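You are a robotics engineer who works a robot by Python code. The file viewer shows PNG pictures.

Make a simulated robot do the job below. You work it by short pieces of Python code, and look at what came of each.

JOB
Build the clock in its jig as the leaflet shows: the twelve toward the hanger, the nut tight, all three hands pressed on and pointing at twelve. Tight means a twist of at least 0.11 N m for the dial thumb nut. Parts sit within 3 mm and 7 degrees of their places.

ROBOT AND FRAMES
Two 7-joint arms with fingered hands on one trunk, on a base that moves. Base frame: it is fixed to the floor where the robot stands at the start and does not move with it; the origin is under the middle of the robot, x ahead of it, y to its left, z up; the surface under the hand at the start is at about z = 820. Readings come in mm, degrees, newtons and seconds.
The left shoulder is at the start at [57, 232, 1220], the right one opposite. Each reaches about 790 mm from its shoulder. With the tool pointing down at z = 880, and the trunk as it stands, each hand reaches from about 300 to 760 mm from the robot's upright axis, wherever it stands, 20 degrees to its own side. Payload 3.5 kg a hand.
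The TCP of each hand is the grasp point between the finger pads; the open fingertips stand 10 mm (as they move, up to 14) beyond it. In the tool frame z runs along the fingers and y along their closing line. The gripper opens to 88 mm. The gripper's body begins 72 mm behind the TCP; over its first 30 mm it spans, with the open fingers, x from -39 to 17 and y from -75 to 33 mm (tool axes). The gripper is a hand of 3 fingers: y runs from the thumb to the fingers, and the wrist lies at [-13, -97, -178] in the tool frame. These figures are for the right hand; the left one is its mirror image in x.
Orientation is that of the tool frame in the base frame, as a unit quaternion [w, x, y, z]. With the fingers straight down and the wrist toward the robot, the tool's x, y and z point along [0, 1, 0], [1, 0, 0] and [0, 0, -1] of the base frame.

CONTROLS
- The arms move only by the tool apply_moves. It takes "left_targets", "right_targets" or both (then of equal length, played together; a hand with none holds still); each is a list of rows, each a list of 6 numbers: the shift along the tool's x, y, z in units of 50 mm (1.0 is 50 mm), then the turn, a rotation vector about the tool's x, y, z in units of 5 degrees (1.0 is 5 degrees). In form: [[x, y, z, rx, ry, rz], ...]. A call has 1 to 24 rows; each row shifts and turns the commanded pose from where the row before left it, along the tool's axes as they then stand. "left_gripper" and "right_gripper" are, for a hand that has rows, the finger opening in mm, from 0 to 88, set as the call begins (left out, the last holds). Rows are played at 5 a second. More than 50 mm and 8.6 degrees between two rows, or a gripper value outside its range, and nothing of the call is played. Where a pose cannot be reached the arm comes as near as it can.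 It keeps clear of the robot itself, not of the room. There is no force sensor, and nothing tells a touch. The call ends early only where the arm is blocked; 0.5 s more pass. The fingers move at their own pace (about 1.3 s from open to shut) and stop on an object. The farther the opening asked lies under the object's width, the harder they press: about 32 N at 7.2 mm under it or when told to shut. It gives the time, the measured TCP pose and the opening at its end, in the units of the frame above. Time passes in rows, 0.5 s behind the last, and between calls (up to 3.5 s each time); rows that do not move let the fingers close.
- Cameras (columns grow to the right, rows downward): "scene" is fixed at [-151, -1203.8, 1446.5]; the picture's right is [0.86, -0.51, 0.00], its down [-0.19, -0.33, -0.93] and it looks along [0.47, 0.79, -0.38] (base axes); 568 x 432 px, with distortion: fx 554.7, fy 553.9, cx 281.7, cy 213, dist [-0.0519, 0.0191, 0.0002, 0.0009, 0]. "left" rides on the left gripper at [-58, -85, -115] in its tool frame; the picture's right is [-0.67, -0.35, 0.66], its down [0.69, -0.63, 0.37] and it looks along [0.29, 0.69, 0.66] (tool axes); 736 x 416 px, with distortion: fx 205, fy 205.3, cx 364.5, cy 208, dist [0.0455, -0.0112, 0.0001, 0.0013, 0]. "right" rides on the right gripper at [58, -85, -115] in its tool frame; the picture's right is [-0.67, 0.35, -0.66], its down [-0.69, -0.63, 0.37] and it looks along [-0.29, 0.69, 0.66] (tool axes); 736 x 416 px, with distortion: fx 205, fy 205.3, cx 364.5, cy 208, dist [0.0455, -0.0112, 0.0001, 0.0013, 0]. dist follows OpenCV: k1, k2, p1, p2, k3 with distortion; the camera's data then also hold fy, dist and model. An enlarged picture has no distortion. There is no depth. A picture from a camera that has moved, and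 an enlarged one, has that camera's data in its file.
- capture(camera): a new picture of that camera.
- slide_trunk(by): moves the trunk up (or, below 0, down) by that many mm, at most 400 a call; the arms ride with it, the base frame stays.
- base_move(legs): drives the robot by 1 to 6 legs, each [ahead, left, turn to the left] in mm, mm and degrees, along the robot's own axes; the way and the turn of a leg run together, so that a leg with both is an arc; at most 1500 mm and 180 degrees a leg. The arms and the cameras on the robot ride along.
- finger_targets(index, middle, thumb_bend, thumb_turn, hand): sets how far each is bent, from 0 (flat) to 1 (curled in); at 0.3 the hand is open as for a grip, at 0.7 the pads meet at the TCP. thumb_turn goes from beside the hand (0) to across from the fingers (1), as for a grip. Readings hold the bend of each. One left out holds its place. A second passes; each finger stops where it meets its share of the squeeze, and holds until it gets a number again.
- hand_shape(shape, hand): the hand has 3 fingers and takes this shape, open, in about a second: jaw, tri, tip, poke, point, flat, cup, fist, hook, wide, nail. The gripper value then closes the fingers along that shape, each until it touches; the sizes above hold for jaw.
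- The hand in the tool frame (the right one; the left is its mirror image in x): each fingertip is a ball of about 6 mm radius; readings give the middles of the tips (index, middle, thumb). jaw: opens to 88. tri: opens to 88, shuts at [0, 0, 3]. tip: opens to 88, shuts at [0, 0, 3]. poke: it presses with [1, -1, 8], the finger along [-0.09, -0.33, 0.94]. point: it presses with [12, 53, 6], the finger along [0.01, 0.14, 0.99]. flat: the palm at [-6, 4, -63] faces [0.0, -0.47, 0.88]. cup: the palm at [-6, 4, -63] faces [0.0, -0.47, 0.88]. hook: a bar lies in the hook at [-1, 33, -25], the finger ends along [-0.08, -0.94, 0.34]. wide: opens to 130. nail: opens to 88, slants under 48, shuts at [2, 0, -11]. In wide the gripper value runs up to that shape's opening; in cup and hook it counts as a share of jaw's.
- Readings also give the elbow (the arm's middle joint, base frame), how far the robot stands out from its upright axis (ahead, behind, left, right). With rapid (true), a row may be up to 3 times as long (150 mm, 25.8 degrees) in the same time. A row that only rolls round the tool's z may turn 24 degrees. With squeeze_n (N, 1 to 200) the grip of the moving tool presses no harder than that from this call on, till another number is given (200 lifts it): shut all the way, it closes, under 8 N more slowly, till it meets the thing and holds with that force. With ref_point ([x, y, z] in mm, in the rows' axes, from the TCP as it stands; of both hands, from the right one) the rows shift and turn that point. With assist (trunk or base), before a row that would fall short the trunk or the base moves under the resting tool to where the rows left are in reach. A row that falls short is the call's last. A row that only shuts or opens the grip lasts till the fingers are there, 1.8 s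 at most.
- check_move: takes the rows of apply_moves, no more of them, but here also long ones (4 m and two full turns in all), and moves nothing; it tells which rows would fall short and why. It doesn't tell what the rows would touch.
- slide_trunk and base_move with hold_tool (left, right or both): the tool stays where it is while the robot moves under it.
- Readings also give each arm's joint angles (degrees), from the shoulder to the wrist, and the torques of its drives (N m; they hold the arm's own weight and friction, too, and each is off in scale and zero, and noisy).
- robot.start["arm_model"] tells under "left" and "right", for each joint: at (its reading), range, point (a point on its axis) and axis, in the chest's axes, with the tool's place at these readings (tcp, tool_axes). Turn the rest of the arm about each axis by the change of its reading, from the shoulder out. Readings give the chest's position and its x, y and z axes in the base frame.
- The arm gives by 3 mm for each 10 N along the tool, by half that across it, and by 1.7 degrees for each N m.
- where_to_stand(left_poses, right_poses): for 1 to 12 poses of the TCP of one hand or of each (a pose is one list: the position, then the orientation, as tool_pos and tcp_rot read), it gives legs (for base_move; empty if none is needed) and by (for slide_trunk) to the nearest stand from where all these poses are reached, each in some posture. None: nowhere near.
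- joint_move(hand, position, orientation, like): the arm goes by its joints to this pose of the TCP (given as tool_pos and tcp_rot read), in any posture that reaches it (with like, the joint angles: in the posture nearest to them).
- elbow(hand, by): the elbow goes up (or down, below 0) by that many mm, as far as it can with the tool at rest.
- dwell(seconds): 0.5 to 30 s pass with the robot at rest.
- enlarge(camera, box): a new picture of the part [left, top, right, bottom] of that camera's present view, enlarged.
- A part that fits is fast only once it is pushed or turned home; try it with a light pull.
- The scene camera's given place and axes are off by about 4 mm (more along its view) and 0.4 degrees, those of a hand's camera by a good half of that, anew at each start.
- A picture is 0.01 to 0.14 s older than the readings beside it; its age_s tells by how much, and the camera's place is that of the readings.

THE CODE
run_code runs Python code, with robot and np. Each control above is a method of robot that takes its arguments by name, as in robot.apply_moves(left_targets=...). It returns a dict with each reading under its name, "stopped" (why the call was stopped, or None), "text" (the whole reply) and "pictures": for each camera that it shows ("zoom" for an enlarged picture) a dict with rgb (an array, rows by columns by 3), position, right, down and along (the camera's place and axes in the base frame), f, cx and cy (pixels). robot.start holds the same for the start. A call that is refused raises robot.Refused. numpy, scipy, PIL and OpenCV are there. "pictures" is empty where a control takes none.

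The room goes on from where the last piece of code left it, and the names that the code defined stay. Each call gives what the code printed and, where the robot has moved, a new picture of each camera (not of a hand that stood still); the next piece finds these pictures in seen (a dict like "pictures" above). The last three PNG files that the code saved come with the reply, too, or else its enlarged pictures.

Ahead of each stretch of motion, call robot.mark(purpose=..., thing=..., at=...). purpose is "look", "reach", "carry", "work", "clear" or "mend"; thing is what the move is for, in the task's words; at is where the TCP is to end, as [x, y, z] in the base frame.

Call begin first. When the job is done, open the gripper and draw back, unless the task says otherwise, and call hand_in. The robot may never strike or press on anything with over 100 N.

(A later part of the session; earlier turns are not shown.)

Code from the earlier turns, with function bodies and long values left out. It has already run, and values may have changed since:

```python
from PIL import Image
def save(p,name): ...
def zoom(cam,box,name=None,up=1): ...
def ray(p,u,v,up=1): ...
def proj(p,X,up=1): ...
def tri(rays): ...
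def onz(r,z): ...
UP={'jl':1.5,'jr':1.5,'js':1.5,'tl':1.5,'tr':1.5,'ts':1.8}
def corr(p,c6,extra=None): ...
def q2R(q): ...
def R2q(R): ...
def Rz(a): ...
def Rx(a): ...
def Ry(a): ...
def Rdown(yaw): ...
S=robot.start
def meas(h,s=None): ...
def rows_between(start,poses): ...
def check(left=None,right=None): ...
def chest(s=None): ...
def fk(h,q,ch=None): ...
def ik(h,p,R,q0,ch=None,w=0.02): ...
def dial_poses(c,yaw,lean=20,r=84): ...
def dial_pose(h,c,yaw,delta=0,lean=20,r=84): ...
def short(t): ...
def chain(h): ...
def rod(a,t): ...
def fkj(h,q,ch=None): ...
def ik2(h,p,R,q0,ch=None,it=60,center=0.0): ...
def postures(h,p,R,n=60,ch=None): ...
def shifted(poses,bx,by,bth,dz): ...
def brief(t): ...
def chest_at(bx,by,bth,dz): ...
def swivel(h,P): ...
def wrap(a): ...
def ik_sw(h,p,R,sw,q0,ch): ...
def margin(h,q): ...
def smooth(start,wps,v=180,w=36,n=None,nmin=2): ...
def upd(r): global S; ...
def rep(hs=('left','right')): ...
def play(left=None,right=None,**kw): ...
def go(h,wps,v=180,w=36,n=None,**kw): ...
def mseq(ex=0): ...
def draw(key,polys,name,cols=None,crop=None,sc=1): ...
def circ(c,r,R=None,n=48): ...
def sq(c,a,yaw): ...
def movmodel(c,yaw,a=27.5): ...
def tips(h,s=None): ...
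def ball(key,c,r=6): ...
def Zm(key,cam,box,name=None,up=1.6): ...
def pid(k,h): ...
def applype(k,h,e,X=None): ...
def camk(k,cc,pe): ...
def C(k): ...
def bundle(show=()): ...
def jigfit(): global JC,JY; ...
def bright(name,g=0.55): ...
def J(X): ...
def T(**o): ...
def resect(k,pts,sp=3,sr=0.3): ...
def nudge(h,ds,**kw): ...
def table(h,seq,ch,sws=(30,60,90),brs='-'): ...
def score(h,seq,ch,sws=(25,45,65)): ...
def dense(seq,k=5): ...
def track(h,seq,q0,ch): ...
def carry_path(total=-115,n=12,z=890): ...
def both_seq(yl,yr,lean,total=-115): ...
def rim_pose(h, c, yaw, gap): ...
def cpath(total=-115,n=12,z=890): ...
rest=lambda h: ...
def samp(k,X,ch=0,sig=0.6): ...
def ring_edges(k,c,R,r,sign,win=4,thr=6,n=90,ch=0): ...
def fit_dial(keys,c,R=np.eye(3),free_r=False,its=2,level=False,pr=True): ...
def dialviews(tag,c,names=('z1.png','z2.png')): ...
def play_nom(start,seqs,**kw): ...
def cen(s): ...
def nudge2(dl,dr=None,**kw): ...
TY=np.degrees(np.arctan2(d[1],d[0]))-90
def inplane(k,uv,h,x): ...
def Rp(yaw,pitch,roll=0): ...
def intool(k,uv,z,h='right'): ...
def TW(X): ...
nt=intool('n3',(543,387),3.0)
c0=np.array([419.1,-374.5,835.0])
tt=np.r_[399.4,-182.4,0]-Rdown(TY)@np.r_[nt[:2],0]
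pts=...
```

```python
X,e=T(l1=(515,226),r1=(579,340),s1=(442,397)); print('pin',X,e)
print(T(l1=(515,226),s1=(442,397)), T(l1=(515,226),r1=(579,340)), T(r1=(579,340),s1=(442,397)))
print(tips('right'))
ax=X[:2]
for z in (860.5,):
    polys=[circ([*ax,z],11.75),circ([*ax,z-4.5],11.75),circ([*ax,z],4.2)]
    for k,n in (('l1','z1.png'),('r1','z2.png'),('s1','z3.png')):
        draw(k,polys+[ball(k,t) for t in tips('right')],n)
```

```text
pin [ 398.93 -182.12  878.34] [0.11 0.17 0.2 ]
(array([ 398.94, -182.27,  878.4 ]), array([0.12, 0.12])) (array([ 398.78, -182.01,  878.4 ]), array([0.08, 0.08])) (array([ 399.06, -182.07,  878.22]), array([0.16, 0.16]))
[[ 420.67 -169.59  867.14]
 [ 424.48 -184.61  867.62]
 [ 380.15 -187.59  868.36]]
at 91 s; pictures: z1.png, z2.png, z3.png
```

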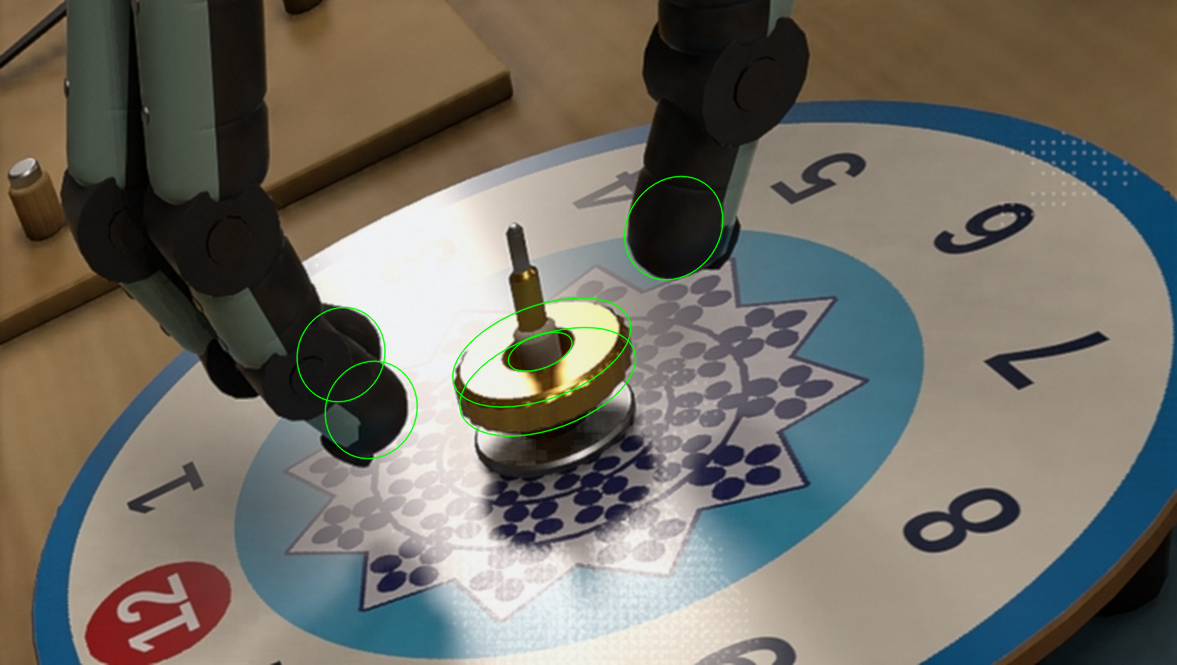

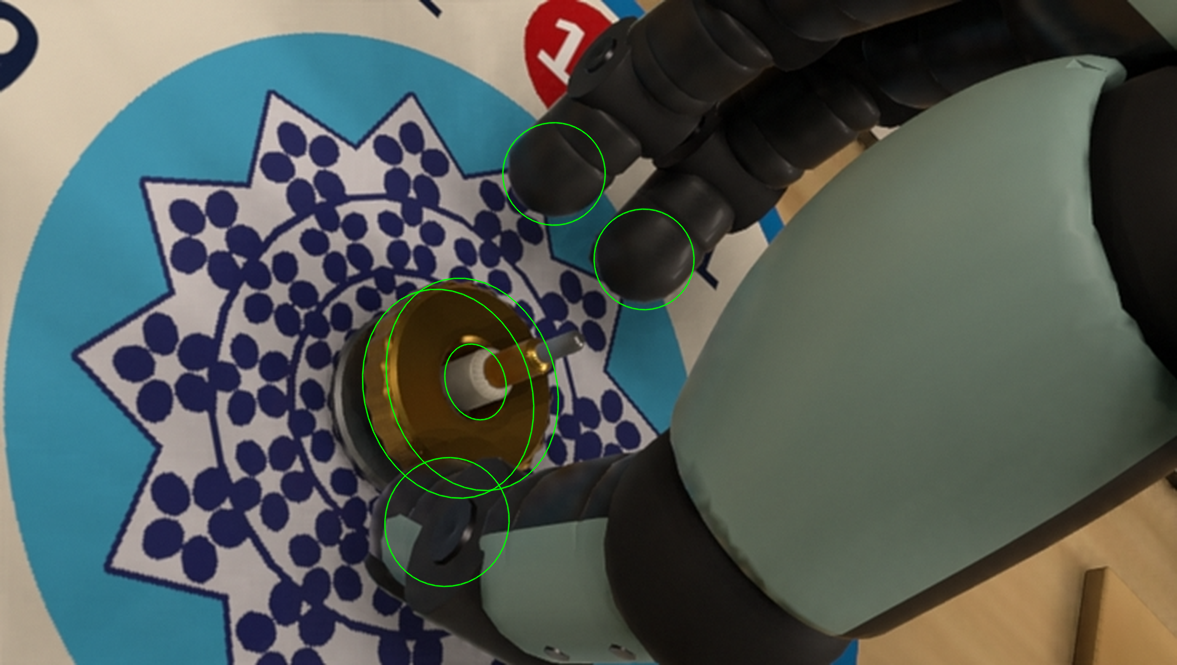

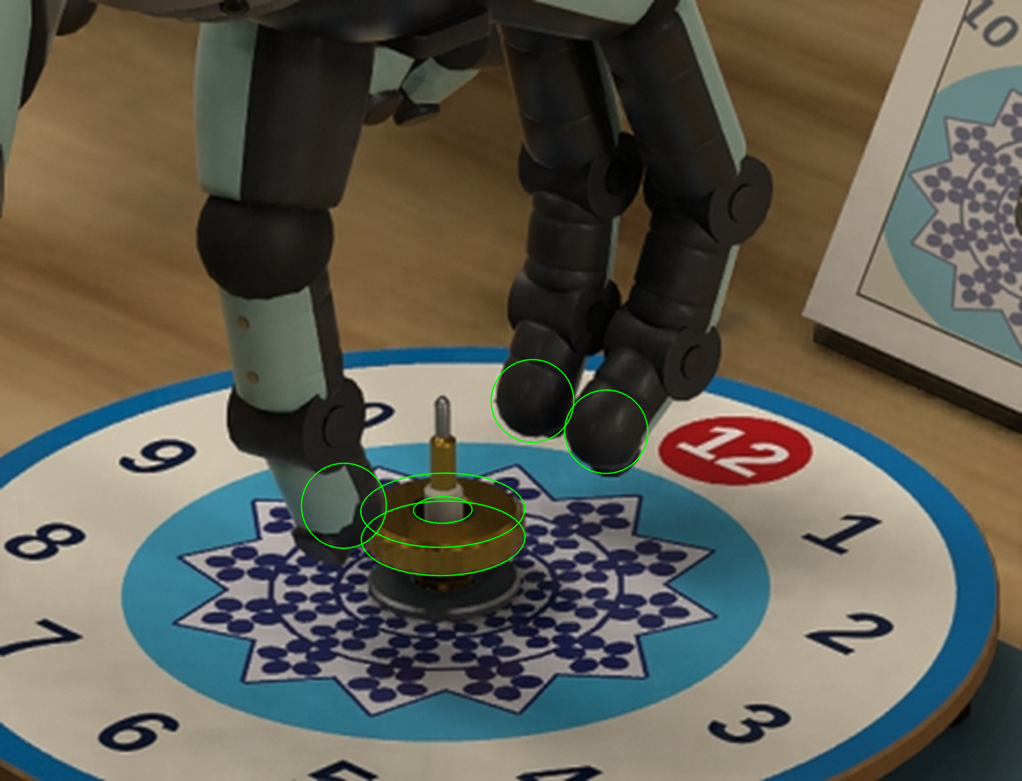

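```python
AX=np.array([398.9,-182.1])
print([k for k in S.keys()])
robot.mark(purpose='reach',thing='thumb nut',at=[398.9,-182.1,860.8])
wp=[(np.array([399.3,-182.1,865.5]),Rdown(55)),(np.array([398.9,-182.1,861.0]),Rdown(112))]
go('right',wp,w=38,grip=32)
rep(['right'])
Zm('l1','left',[395,75,465,155],'z1.png')
Zm('r1','right',[315,195,410,290],'z2.png')
Zm('s1','scene',[232,228,292,276],'z3.png',up=1.8)
print(tips('right'))
def ov(z=860.5,ax=None):
    ax=AX if ax is None else ax
    polys=[circ([*ax,z],11.3),circ([*ax,z-4.3],11.3),np.array([[*ax,878.3]])]
    for k,n in (('l1','z1.png'),('r1','z2.png'),('s1','z3.png')):
        draw(k,polys+[ball(k,t) for t in tips('right')],n)
ov()
```

```text
['stopped', 'text', 't', 'left_tool_pos', 'left_tcp_rot', 'left_gripper_width', 'left_shape', 'left_bend', 'left_fingertips', 'left_joint angles', 'left_joint torques', 'left_elbow', 'right_tool_pos', 'right_tcp_rot', 'right_gripper_width', 'right_shape', 'right_bend', 'right_fingertips', 'right_joint angles', 'right_joint torques', 'right_elbow', "right joints allow a turn about the tool's z of", 'trunk travel left (down, up)', 'robot x, y, heading', 'stands out', 'chest position', 'chest axes', 'pictures']
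right [ 398.3 -182.4  861.3] yaw 111.7 z-axis [-0.002, -0.0, -1.0] w 33.6 q [36.4, 48.6, -37.7, 97.4, 122.2, -97.7, -43.3] 
   tips [[7.2, 21.7, 2.9], [-6.6, 22.3, 3.0], [-0.8, -21.9, 1.1]] [0.55, 0.55, 0.54, 1.0]
t 94.0 stopped None chest [-3.1, -1.4, 1204.9]
[[ 383.59 -164.89  858.42]
 [ 396.19 -159.24  858.3 ]
 [ 407.13 -202.46  860.19]]
at 94 s; pictures: scene, right, z1.png, z2.png, z3.png
```

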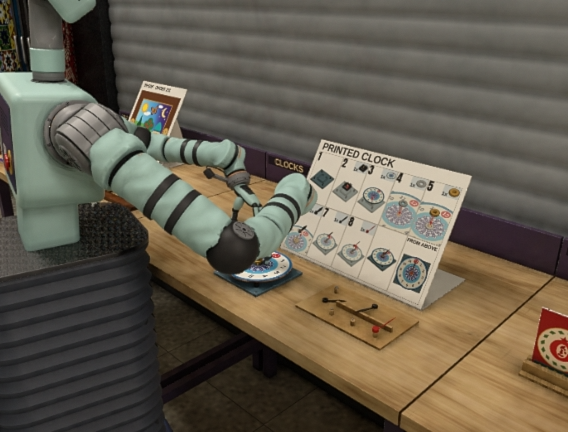

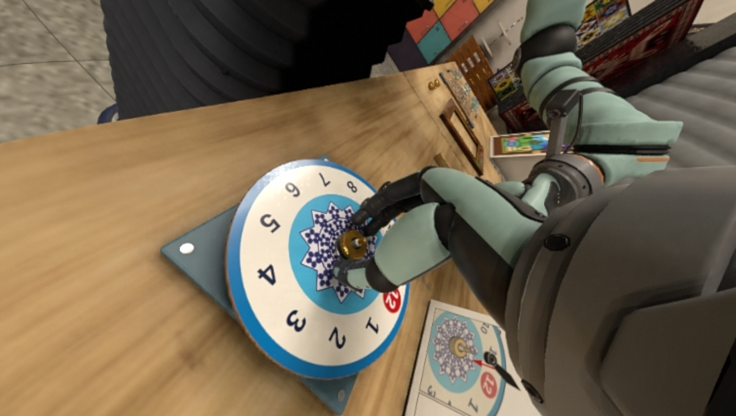

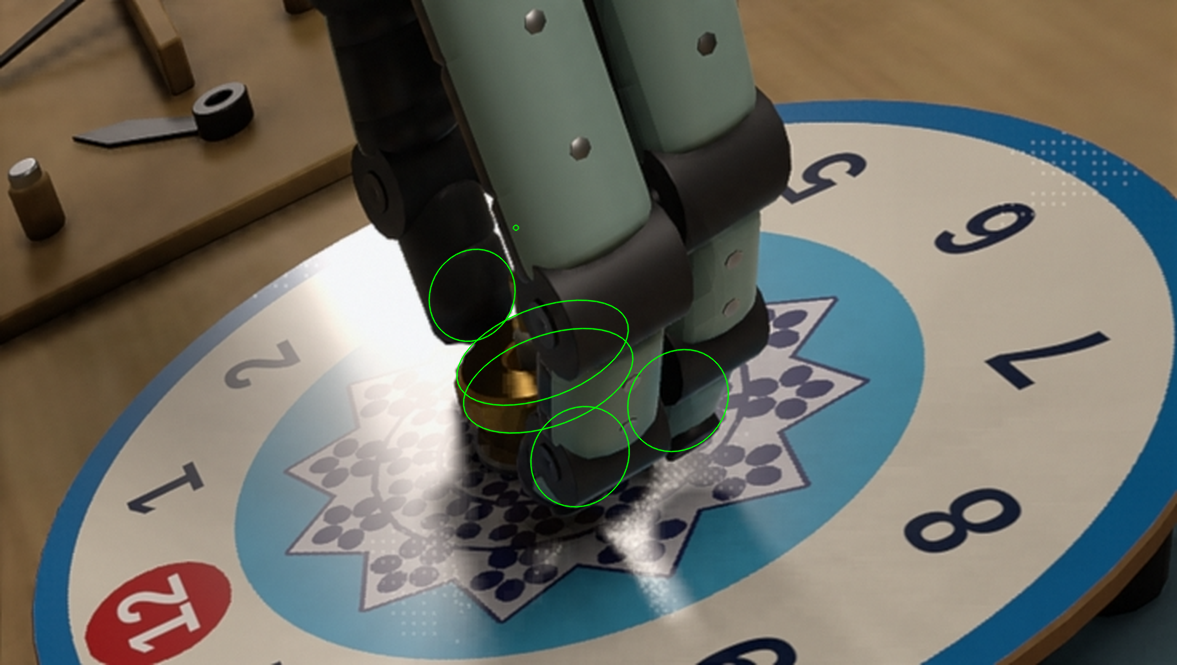

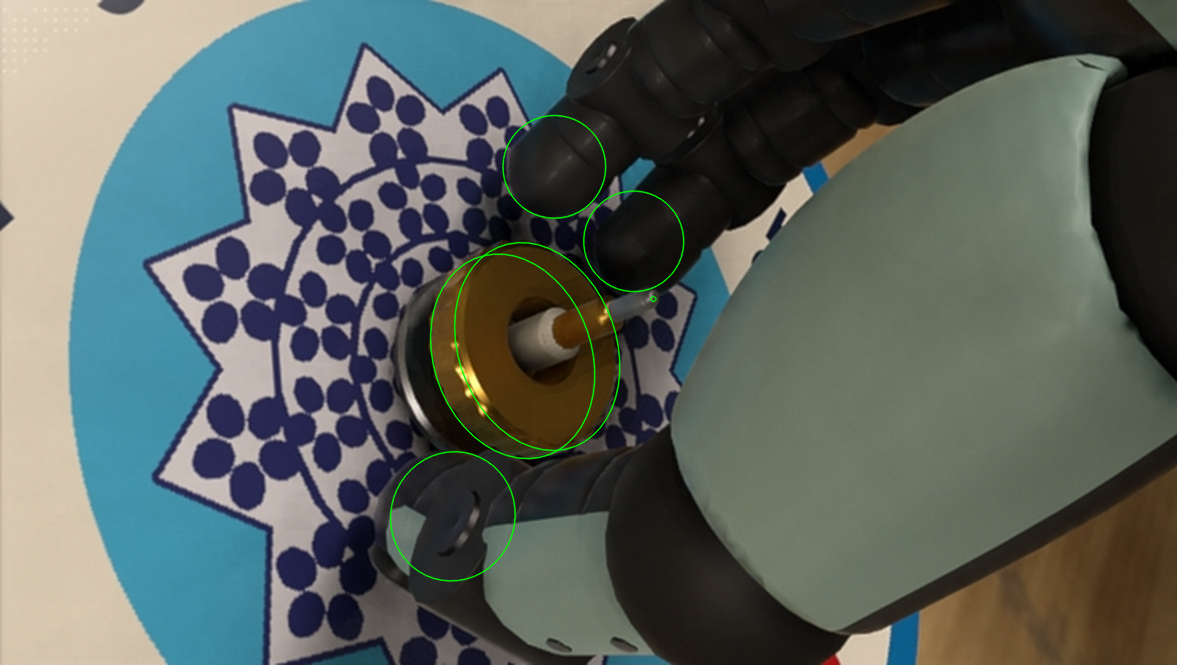

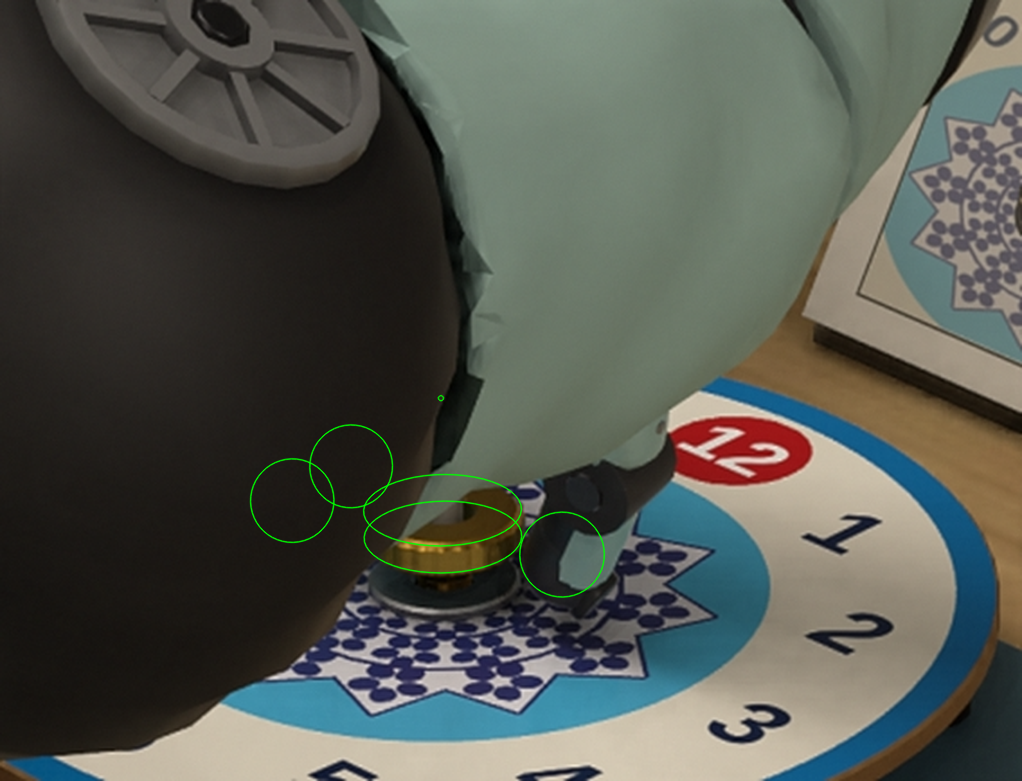

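```python
print('pin in tool',intool('r1',(652,296),meas('right')[0][2]-878.3), S["right joints allow a turn about the tool's z of"], S['right_joint torques'])
robot.mark(purpose='work',thing='thumb nut',at=[398.9,-182.1,859.5])
nudge('right',[[0.4,0.2,-1.4]])
rep(['right'])
Z6=[0.]*6
r=upd(robot.apply_moves(right_targets=[Z6],right_gripper=0,squeeze_n=6))
rep(['right']); print(S['right_joint torques'])
Zm('r0','right',[315,195,410,290],'z1.png')
```

```text
pin in tool [ -0.43   0.22 -17.  ] [170.0, -190.0] [10.57, 6.98, 5.47, 1.7, 0.42, 0.27, 0.1]
right [ 398.4 -184.3  860. ] yaw 111.6 z-axis [-0.002, -0.002, -1.0] w 33.6 q [36.3, 48.5, -37.7, 97.2, 122.0, -97.6, -43.5] 
   tips [[7.2, 21.7, 2.9], [-6.6, 22.3, 3.0], [-0.8, -21.9, 1.1]] [0.55, 0.55, 0.54, 1.0]
t 94.3 stopped None chest [-3.2, -1.4, 1204.9]
right [ 398.1 -183.9  860. ] yaw 111.6 z-axis [-0.002, -0.002, -1.0] w 18.9 q [36.3, 48.5, -37.7, 97.3, 121.9, -97.5, -43.4] 
   tips [[7.0, 12.3, 3.5], [-8.3, 12.9, 2.7], [0.2, -16.1, 2.2]] [0.63, 0.64, 0.6, 1.0]
t 95.6 stopped None chest [-3.3, -1.2, 1204.9]
[10.26, 6.99, 5.89, 1.58, 0.08, 0.19, 0.03]
at 96 s; pictures: scene, right, z1.png
```

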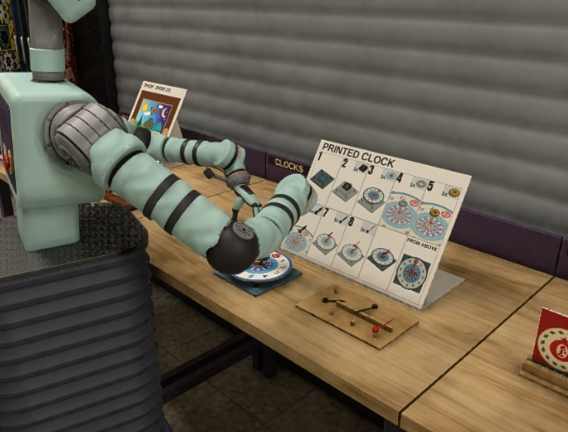

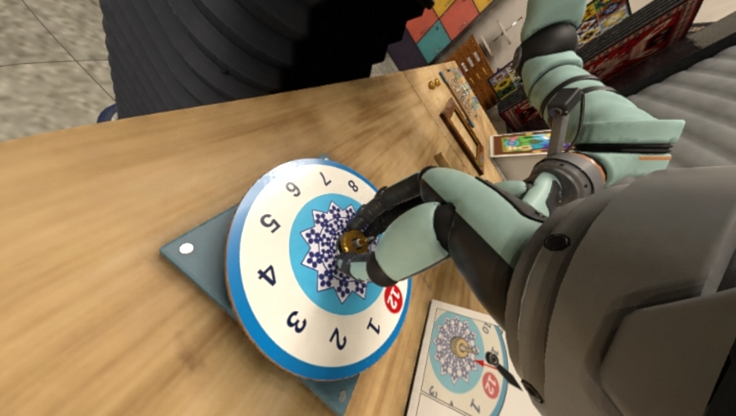

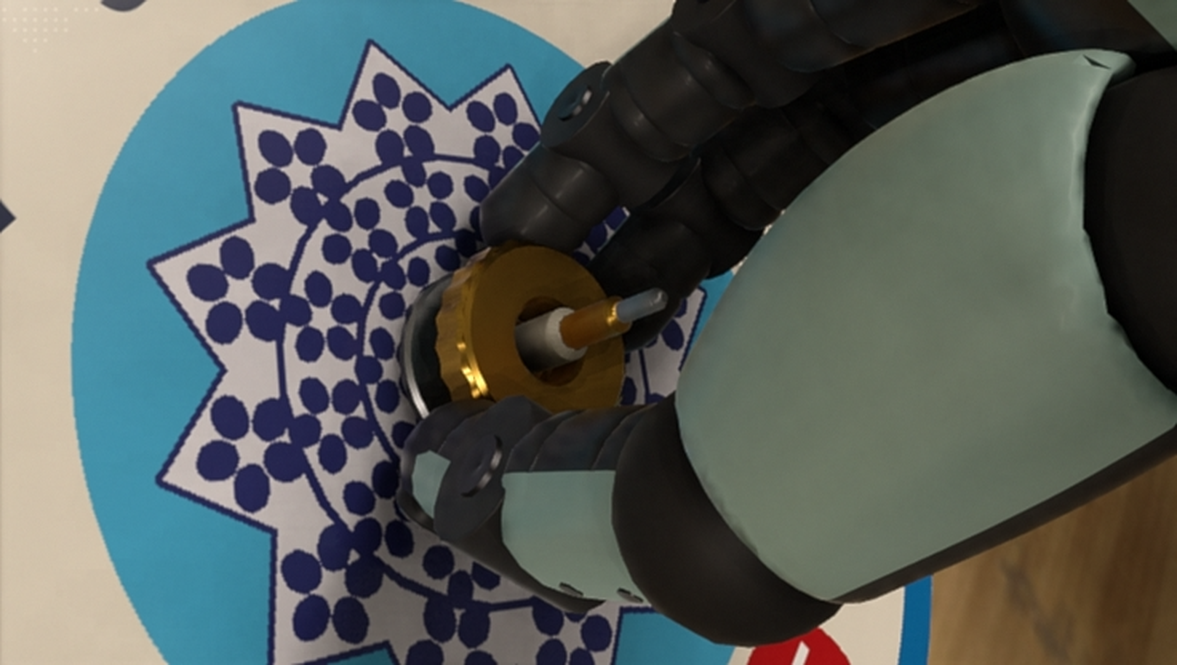

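```python
print('pin in tool',intool('r0',(663,297),meas('right')[0][2]-878.3))
def rollrows(total,n):
    v=np.minimum(1,np.minimum((np.arange(n)+1)/2.0,(n-np.arange(n))/2.0)); v=v/v.sum()*total
    return [[0,0,0,0,0,float(a/5)] for a in v]
rows=[[0,0,0.8/50,0,0,0.8]]+rollrows(160,13)
r=upd(robot.apply_moves(right_targets=rows))
rep(['right']); print(S['right_joint torques'])
Zm('l1','left',[395,75,465,155],'z1.png')
Zm('r1','right',[315,195,410,290],'z2.png')
Zm('s1','scene',[232,228,292,276],'z3.png',up=1.8)
```

```text
pin in tool [ -0.64   1.14 -18.3 ]
right [ 398.  -181.6  860.9] yaw -52.3 z-axis [-0.008, -0.003, -1.0] w 13.6 q [10.9, -2.6, -20.2, 117.0, 14.9, -139.2, 111.7] 
   tips [[8.2, 12.4, 3.9], [-8.6, 13.6, 3.5], [-0.1, -16.3, 2.4]] [0.63, 0.64, 0.62, 1.0]
t 98.9 stopped None chest [-2.3, -0.2, 1206.0]
[6.99, -1.23, 0.07, 3.37, -0.2, 0.08, 0.06]
at 99 s; pictures: scene, right, z1.png, z2.png, z3.png
```

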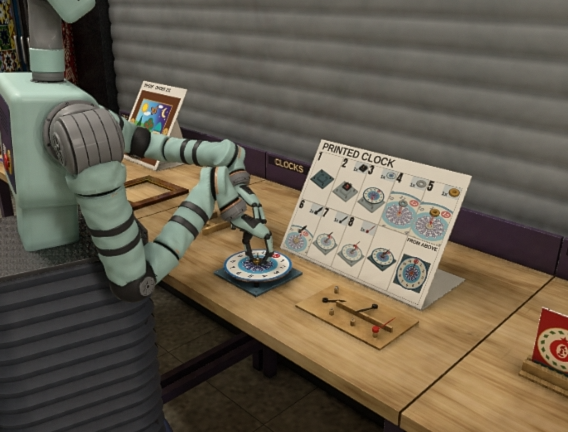

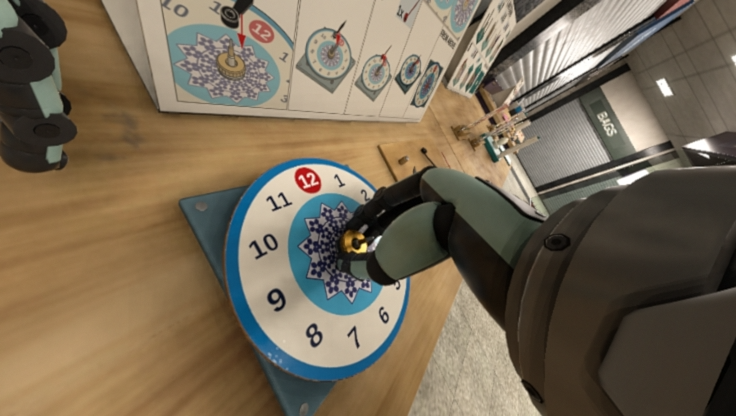

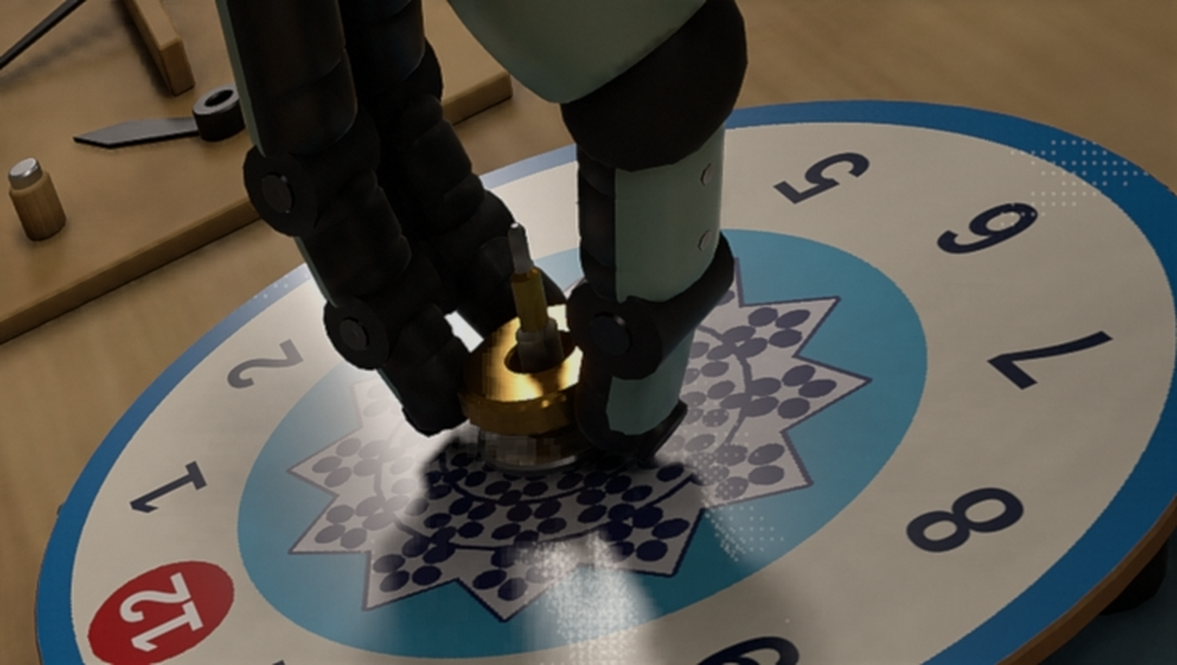

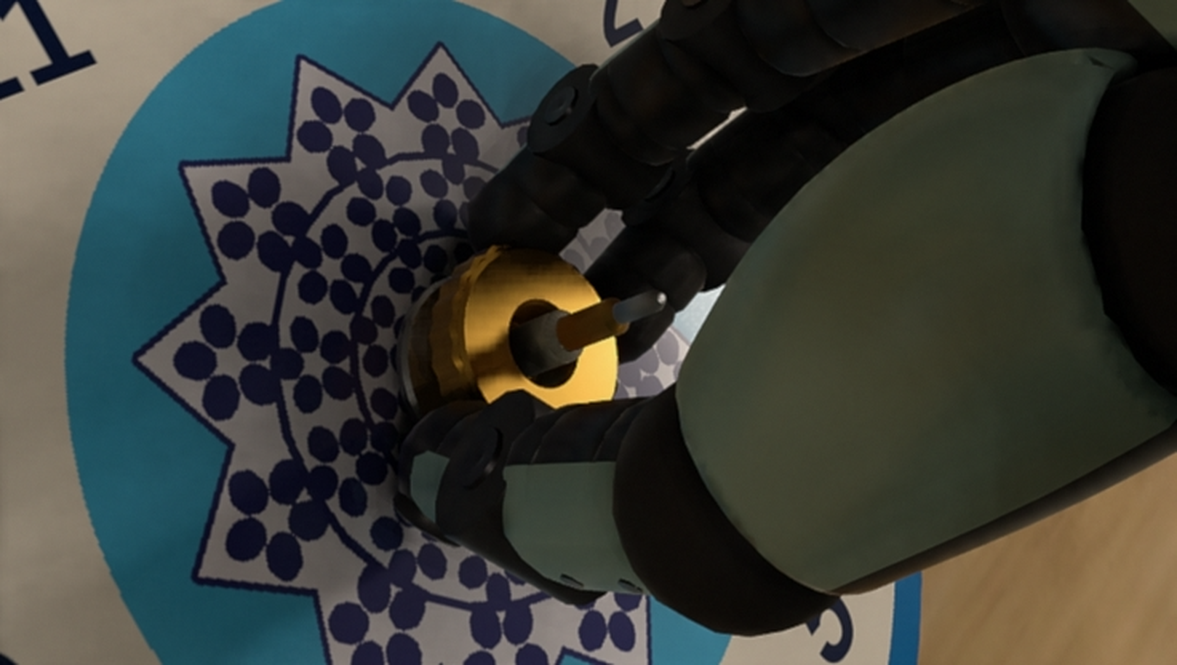

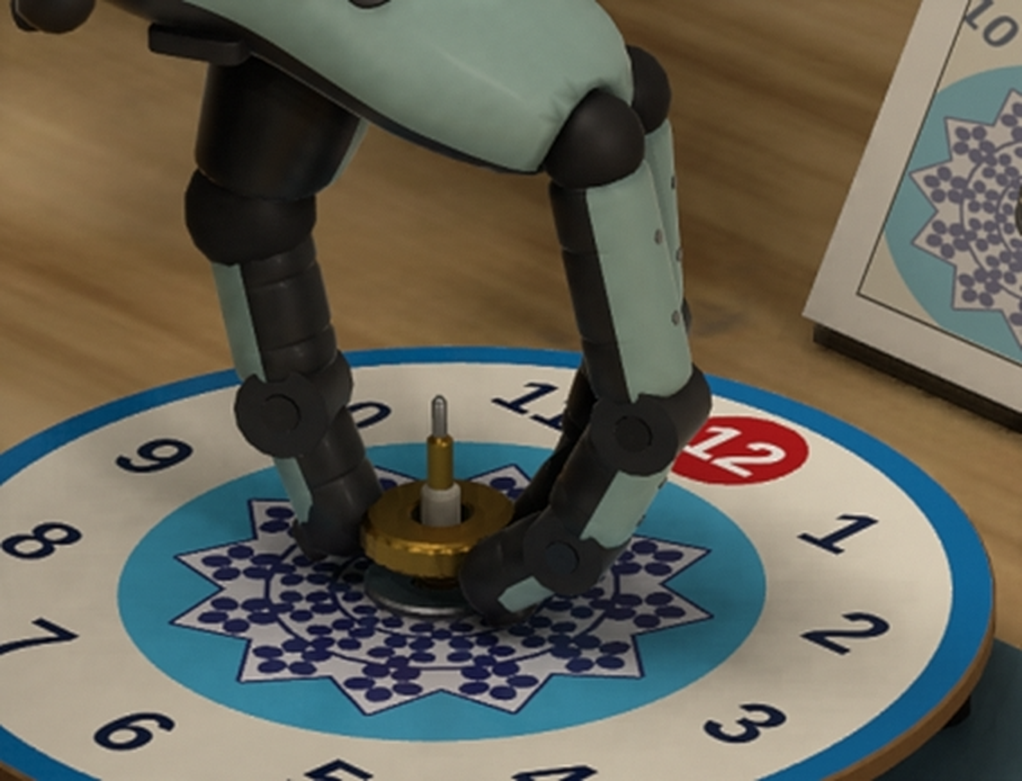

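```python
def back(ang,dz=0.0,op=31):
    rows=[Z6]+rollrows(-ang,9)
    if dz: rows+=[[0,0,dz/50,0,0,0]]
    r=upd(robot.apply_moves(right_targets=rows,right_gripper=op))
    print('back',meas('right')[0],S['right_gripper_width'],S['stopped'],S['t'])
def stroke(ang,n=13,sq=6):
    r=upd(robot.apply_moves(right_targets=[Z6]+rollrows(ang,n),right_gripper=0,squeeze_n=sq))
    rep(['right']); print(S['right_joint torques'])
def views(z=None):
    Zm('l1','left',[400,95,455,145],'z1.png')
    Zm('r1','right',[325,205,395,275],'z2.png')
    Zm('s1','scene',[242,245,274,270],'z3.png',up=1.8)
back(164)
Zm('r0','right',[315,195,410,290])
stroke(164)
views()
```

```text
back [ 399.  -182.3  860.2] 30.4 None 102.4
right [ 401.  -181.7  858.6] yaw -52.1 z-axis [-0.004, 0.001, -1.0] w 14.3 q [11.9, -0.5, -21.3, 116.9, 19.0, -141.6, 115.4] 
   tips [[7.9, 11.6, 4.5], [-7.2, 13.4, 4.3], [-1.8, -16.1, 2.4]] [0.64, 0.63, 0.62, 1.0]
t 106.6 stopped None chest [-1.7, 0.3, 1204.6]
[7.62, -0.79, 0.96, 3.5, -0.12, 0.39, 0.1]
at 107 s; pictures: scene, z1.png, z2.png, z3.png
```

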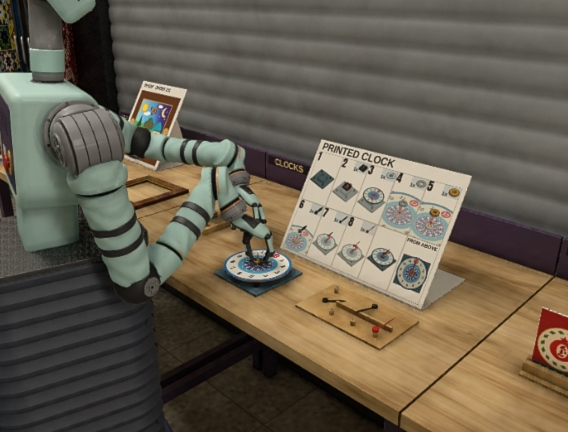

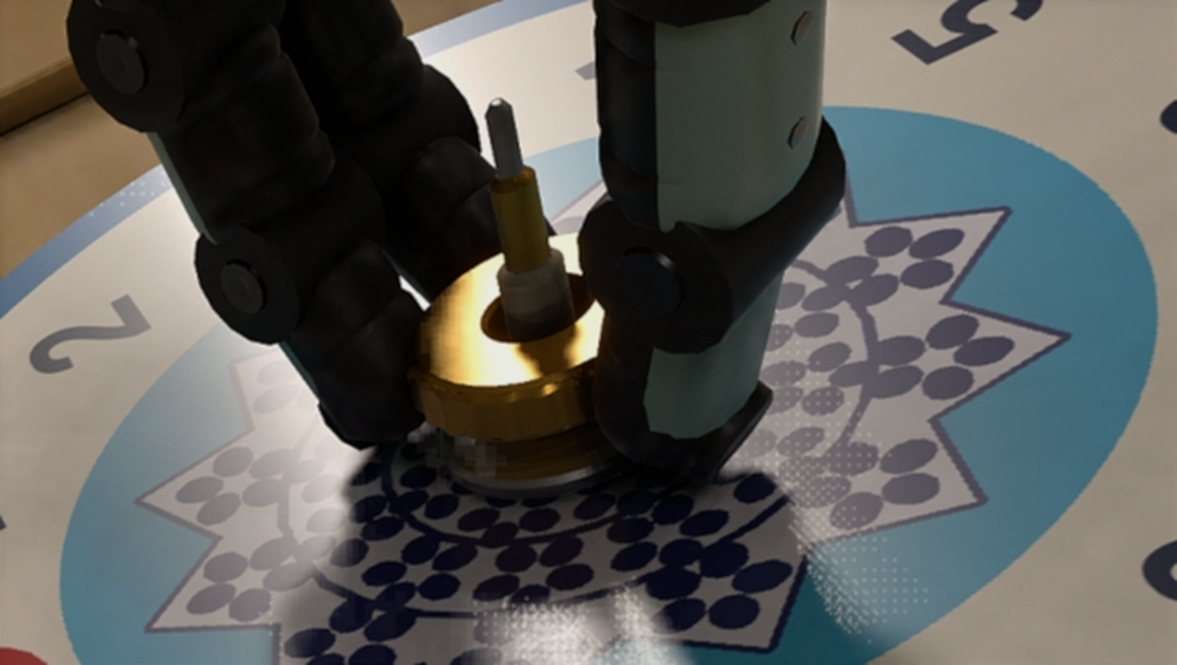

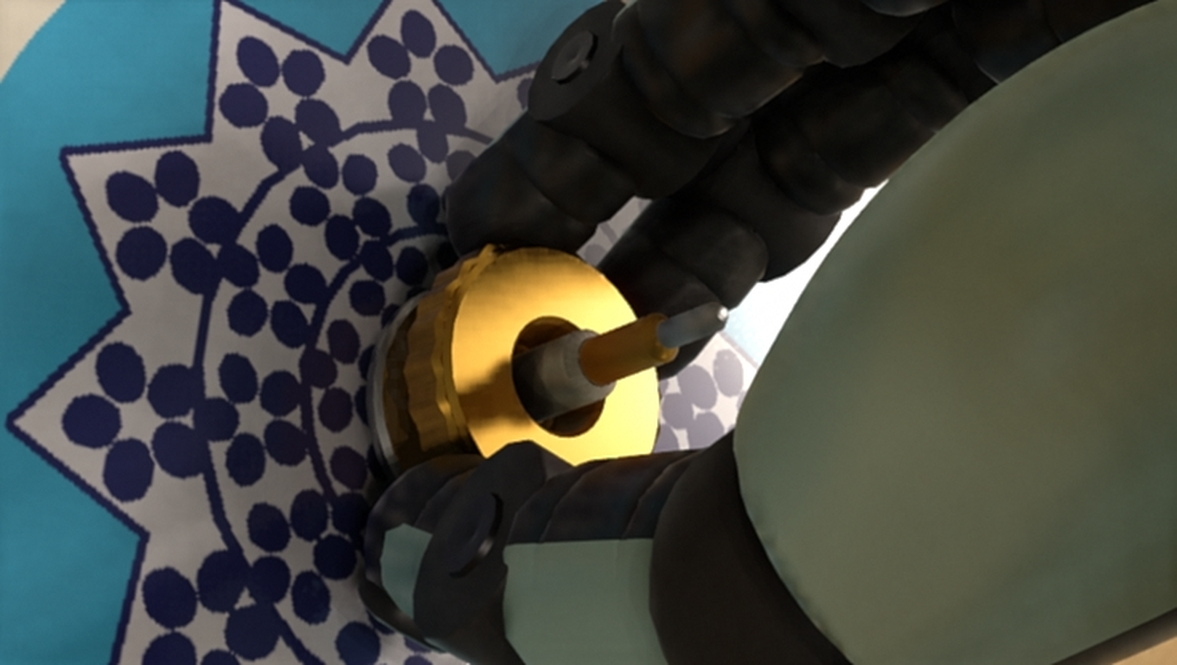

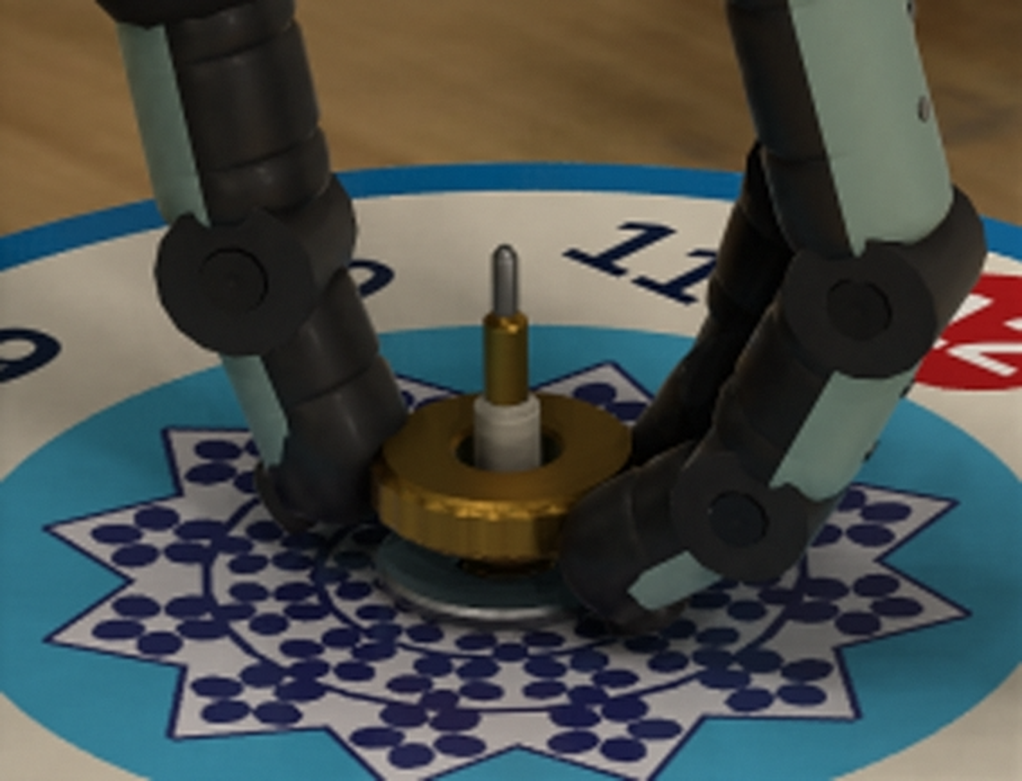

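```python
def zon(k,uv,ax):
    o,d=ray(C(k),*uv,UP[k]); t=((np.array(ax)-o[:2])@d[:2])/(d[:2]@d[:2]); return (o+t*d)[2]
X,e=T(l1=(498,100),s1=(505,246)); print(X,e); AX=X[:2]
print(zon('s1',(507,452),AX), zon('l1',(535,308),AX))
zt=859.3
polys=[circ([*AX,zt],10.9),circ([*AX,zt-4.5],11.3),circ([*AX,zt],4.3),circ([*AX,849.6],11.0),circ([*AX,zt-6.7],6)]
draw('l1',polys,'z1.png'); draw('s1',polys,'z3.png')
Zm('sd','scene',[218,244,298,288],None,up=1.8)
fit_dial(['sd'],[*AX,847.8],level=True);
```

```text
[ 399.17 -182.14  878.65] [0.12 0.12]
859.441018811092 859.9148845413745
['sd'] c [ 403.04 -174.25  843.8 ] tilt [0. 0.] r [46.92 74.12] 12 at [(17.89, 10.9)] n 159 mad 0.10
at 107 s; pictures: z1.png, z3.png
```

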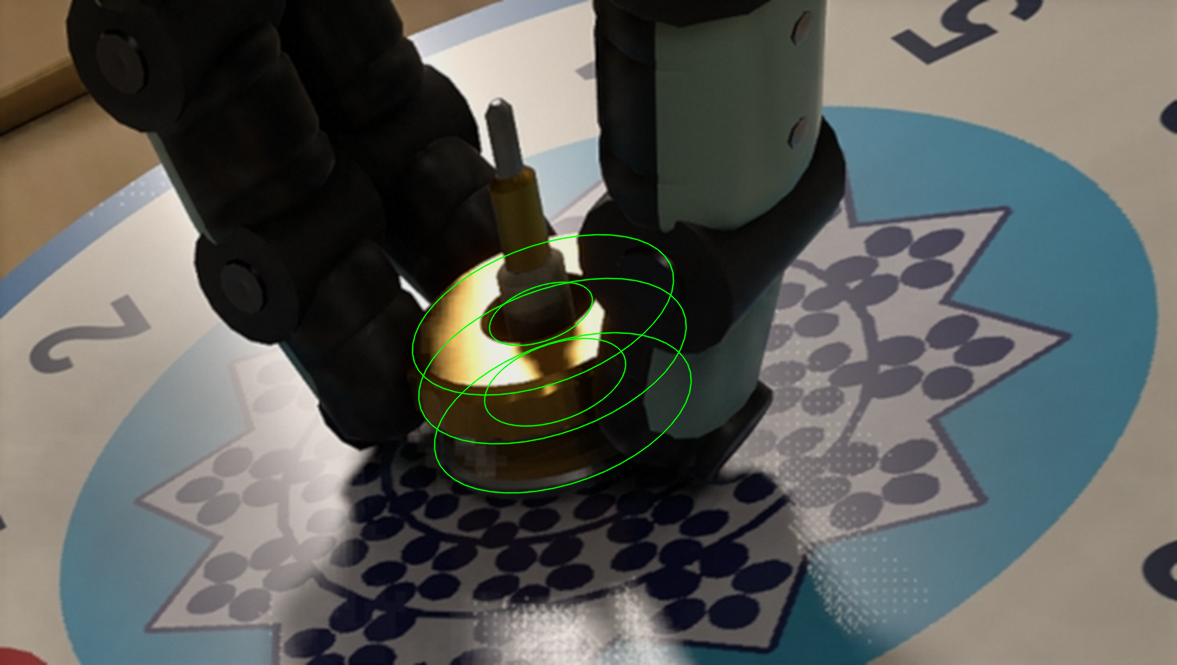

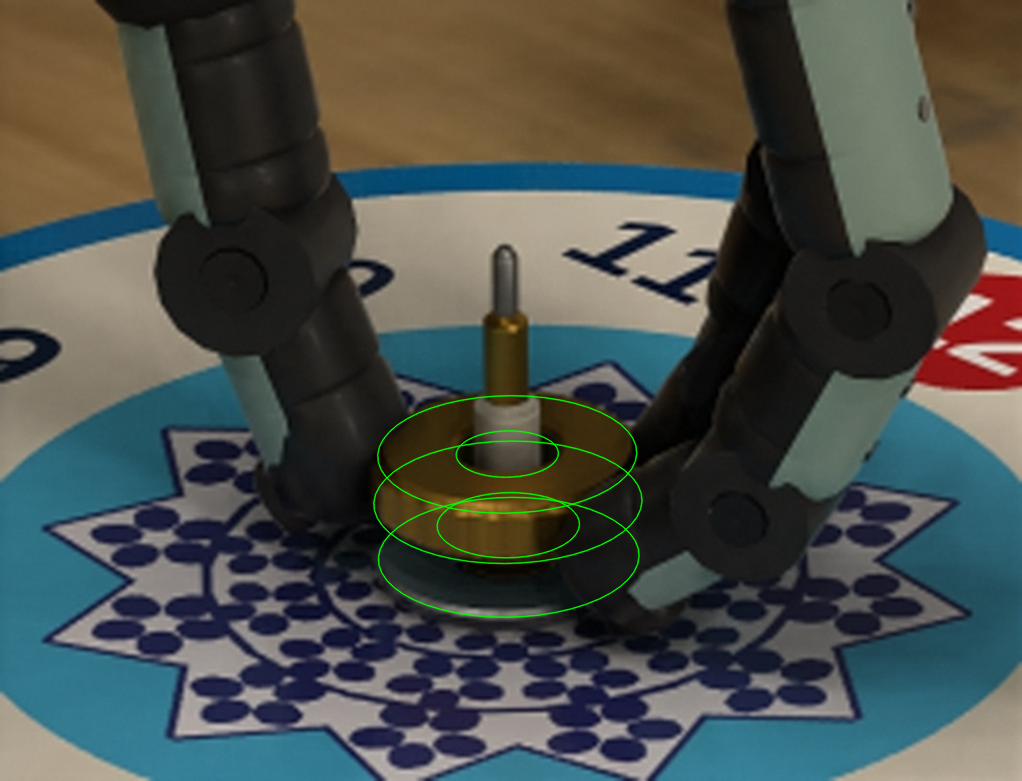

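```python
print(tips('right'))
for k,n in (('l1','z1.png'),('r1','z2.png'),('s1','z3.png')):
    tp=tips('right')
    im=draw(k,[ball(k,t) for t in tp]+[np.array([[t[0],t[1],847.8]]) for t in tp],None)
    im=(255*(im/255.)**0.55).astype(np.uint8); Image.fromarray(im).save(n)
```

```text
[[ 414.34 -185.99  854.04]
 [ 403.54 -196.69  854.28]
 [ 389.67 -170.1   856.26]]
at 107 s; pictures: z1.png, z2.png, z3.png
```

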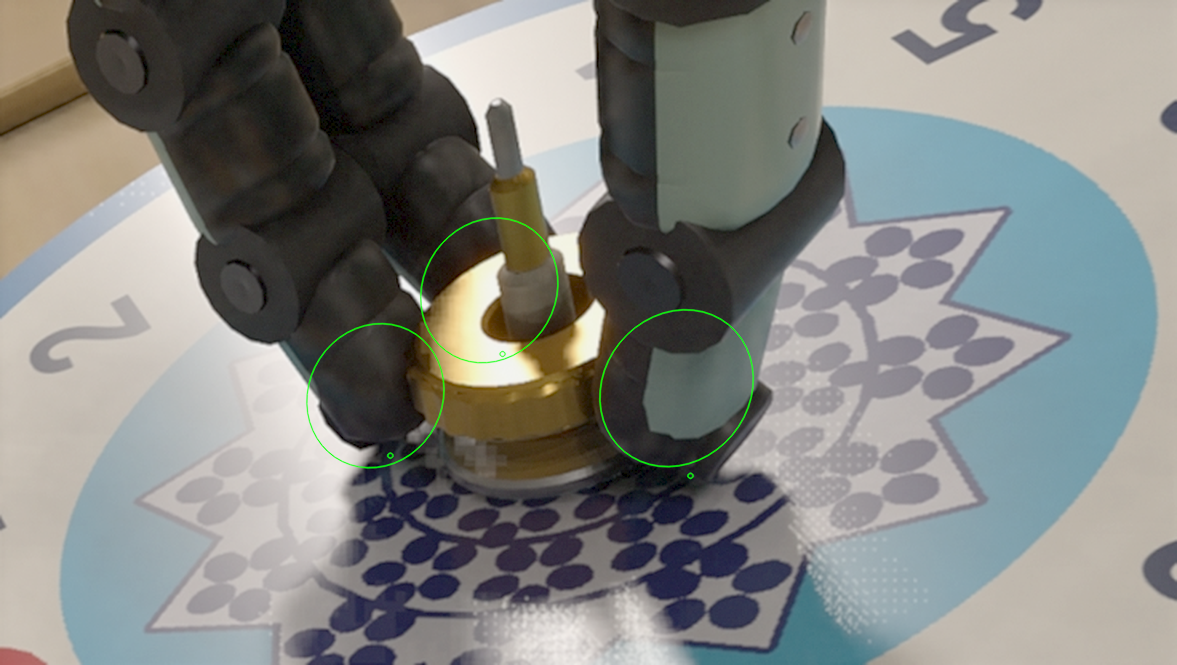

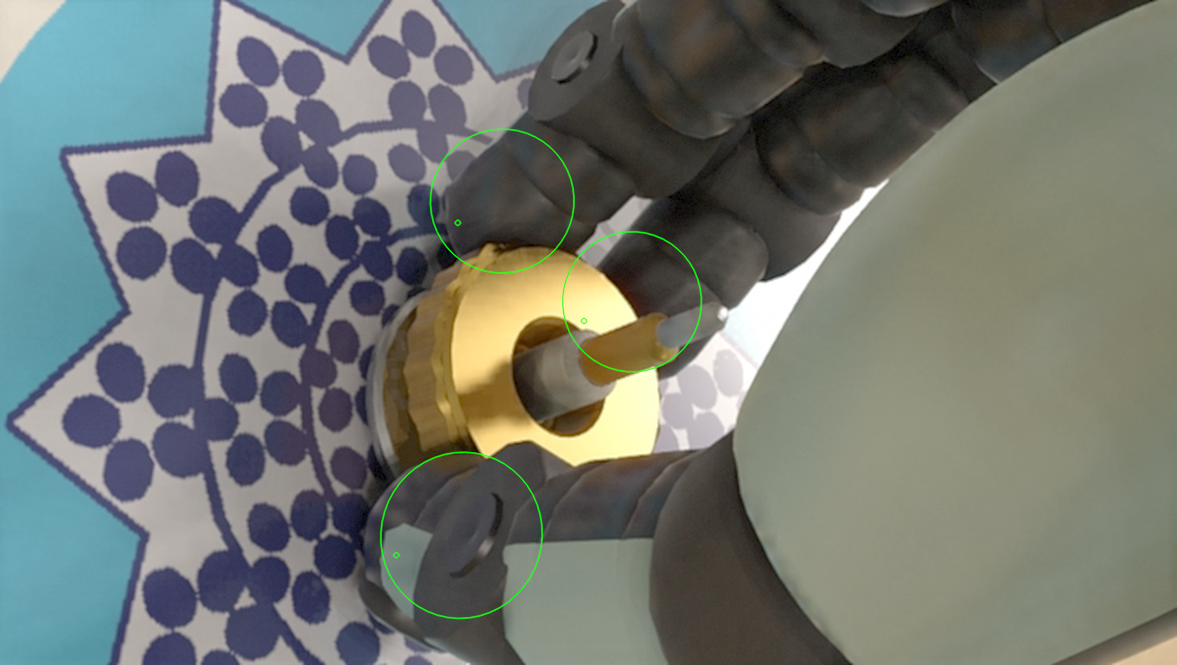

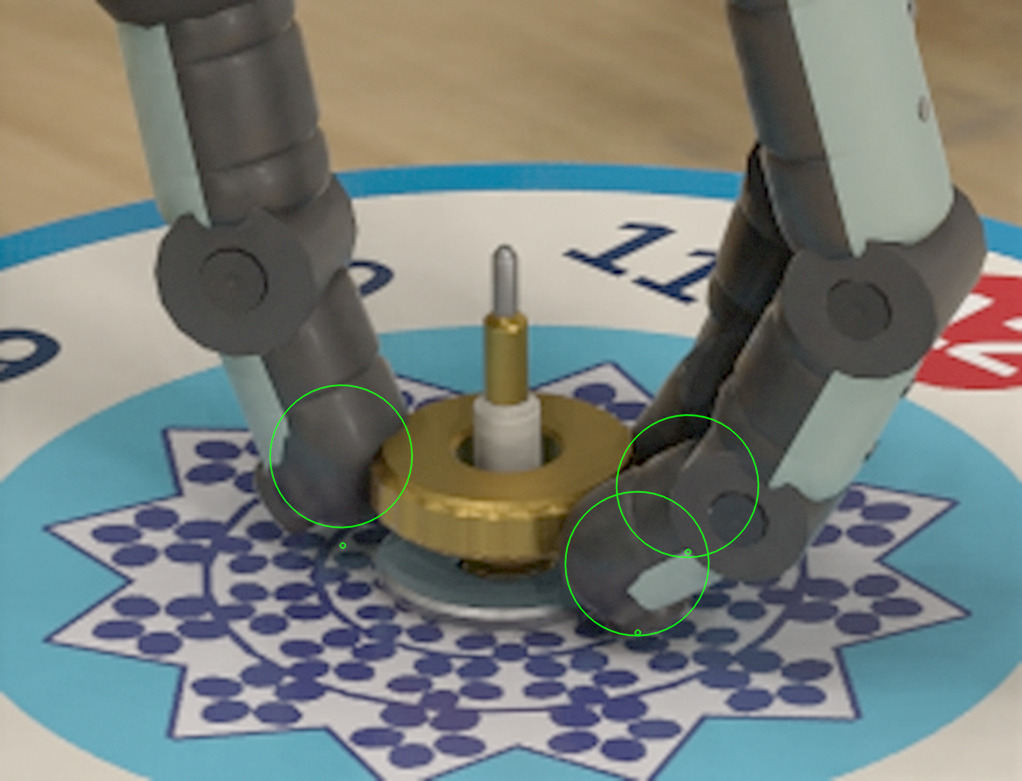

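```python
for i in range(2):
    back(164); stroke(164,n=12)
    if i==0: Zm('s0','scene',[242,245,274,270],'z1.png',up=1.8)
Zm('r1','right',[325,205,395,275],'z2.png')
Zm('s1','scene',[242,245,274,270],'z3.png',up=1.8)
Zm('sd','scene',[218,244,298,288],None,up=1.8)
fit_dial(['sd'],[*AX,847.8],level=True);
```

```text
back [ 400.6 -182.2  859.2] 31.2 None 110.1
right [ 398.5 -182.7  858.3] yaw -52.4 z-axis [-0.003, -0.003, -1.0] w 16.4 q [12.7, 1.8, -22.7, 116.9, 23.4, -144.8, 120.2] 
   tips [[6.8, 13.1, 3.7], [-8.1, 13.3, 2.5], [-1.2, -15.8, 2.9]] [0.63, 0.64, 0.61, 1.0]
t 113.8 stopped None chest [-3.1, 1.5, 1205.6]
[7.39, -0.88, 0.76, 3.3, -0.33, -0.06, 0.09]
back [ 398.4 -182.4  858.1] 31.5 None 117.1
right [ 398.6 -182.8  858.8] yaw -52.7 z-axis [0.004, -0.001, -1.0] w 16.8 q [13.8, 4.8, -24.5, 117.2, 29.3, -148.4, 126.5] 
   tips [[7.1, 13.0, 3.0], [-7.3, 11.6, 3.0], [-1.2, -16.1, 2.5]] [0.63, 0.64, 0.61, 1.0]
t 120.5 stopped None chest [-3.2, 0.8, 1205.1]
[7.26, -0.85, 1.15, 3.53, -0.13, 0.27, 0.19]
['sd'] c [ 405.64 -169.65  841.98] tilt [0. 0.] r [46.92 74.12] 12 at [(18.11, 10.7)] n 161 mad 0.45
at 120 s; pictures: scene, z1.png, z2.png, z3.png
```

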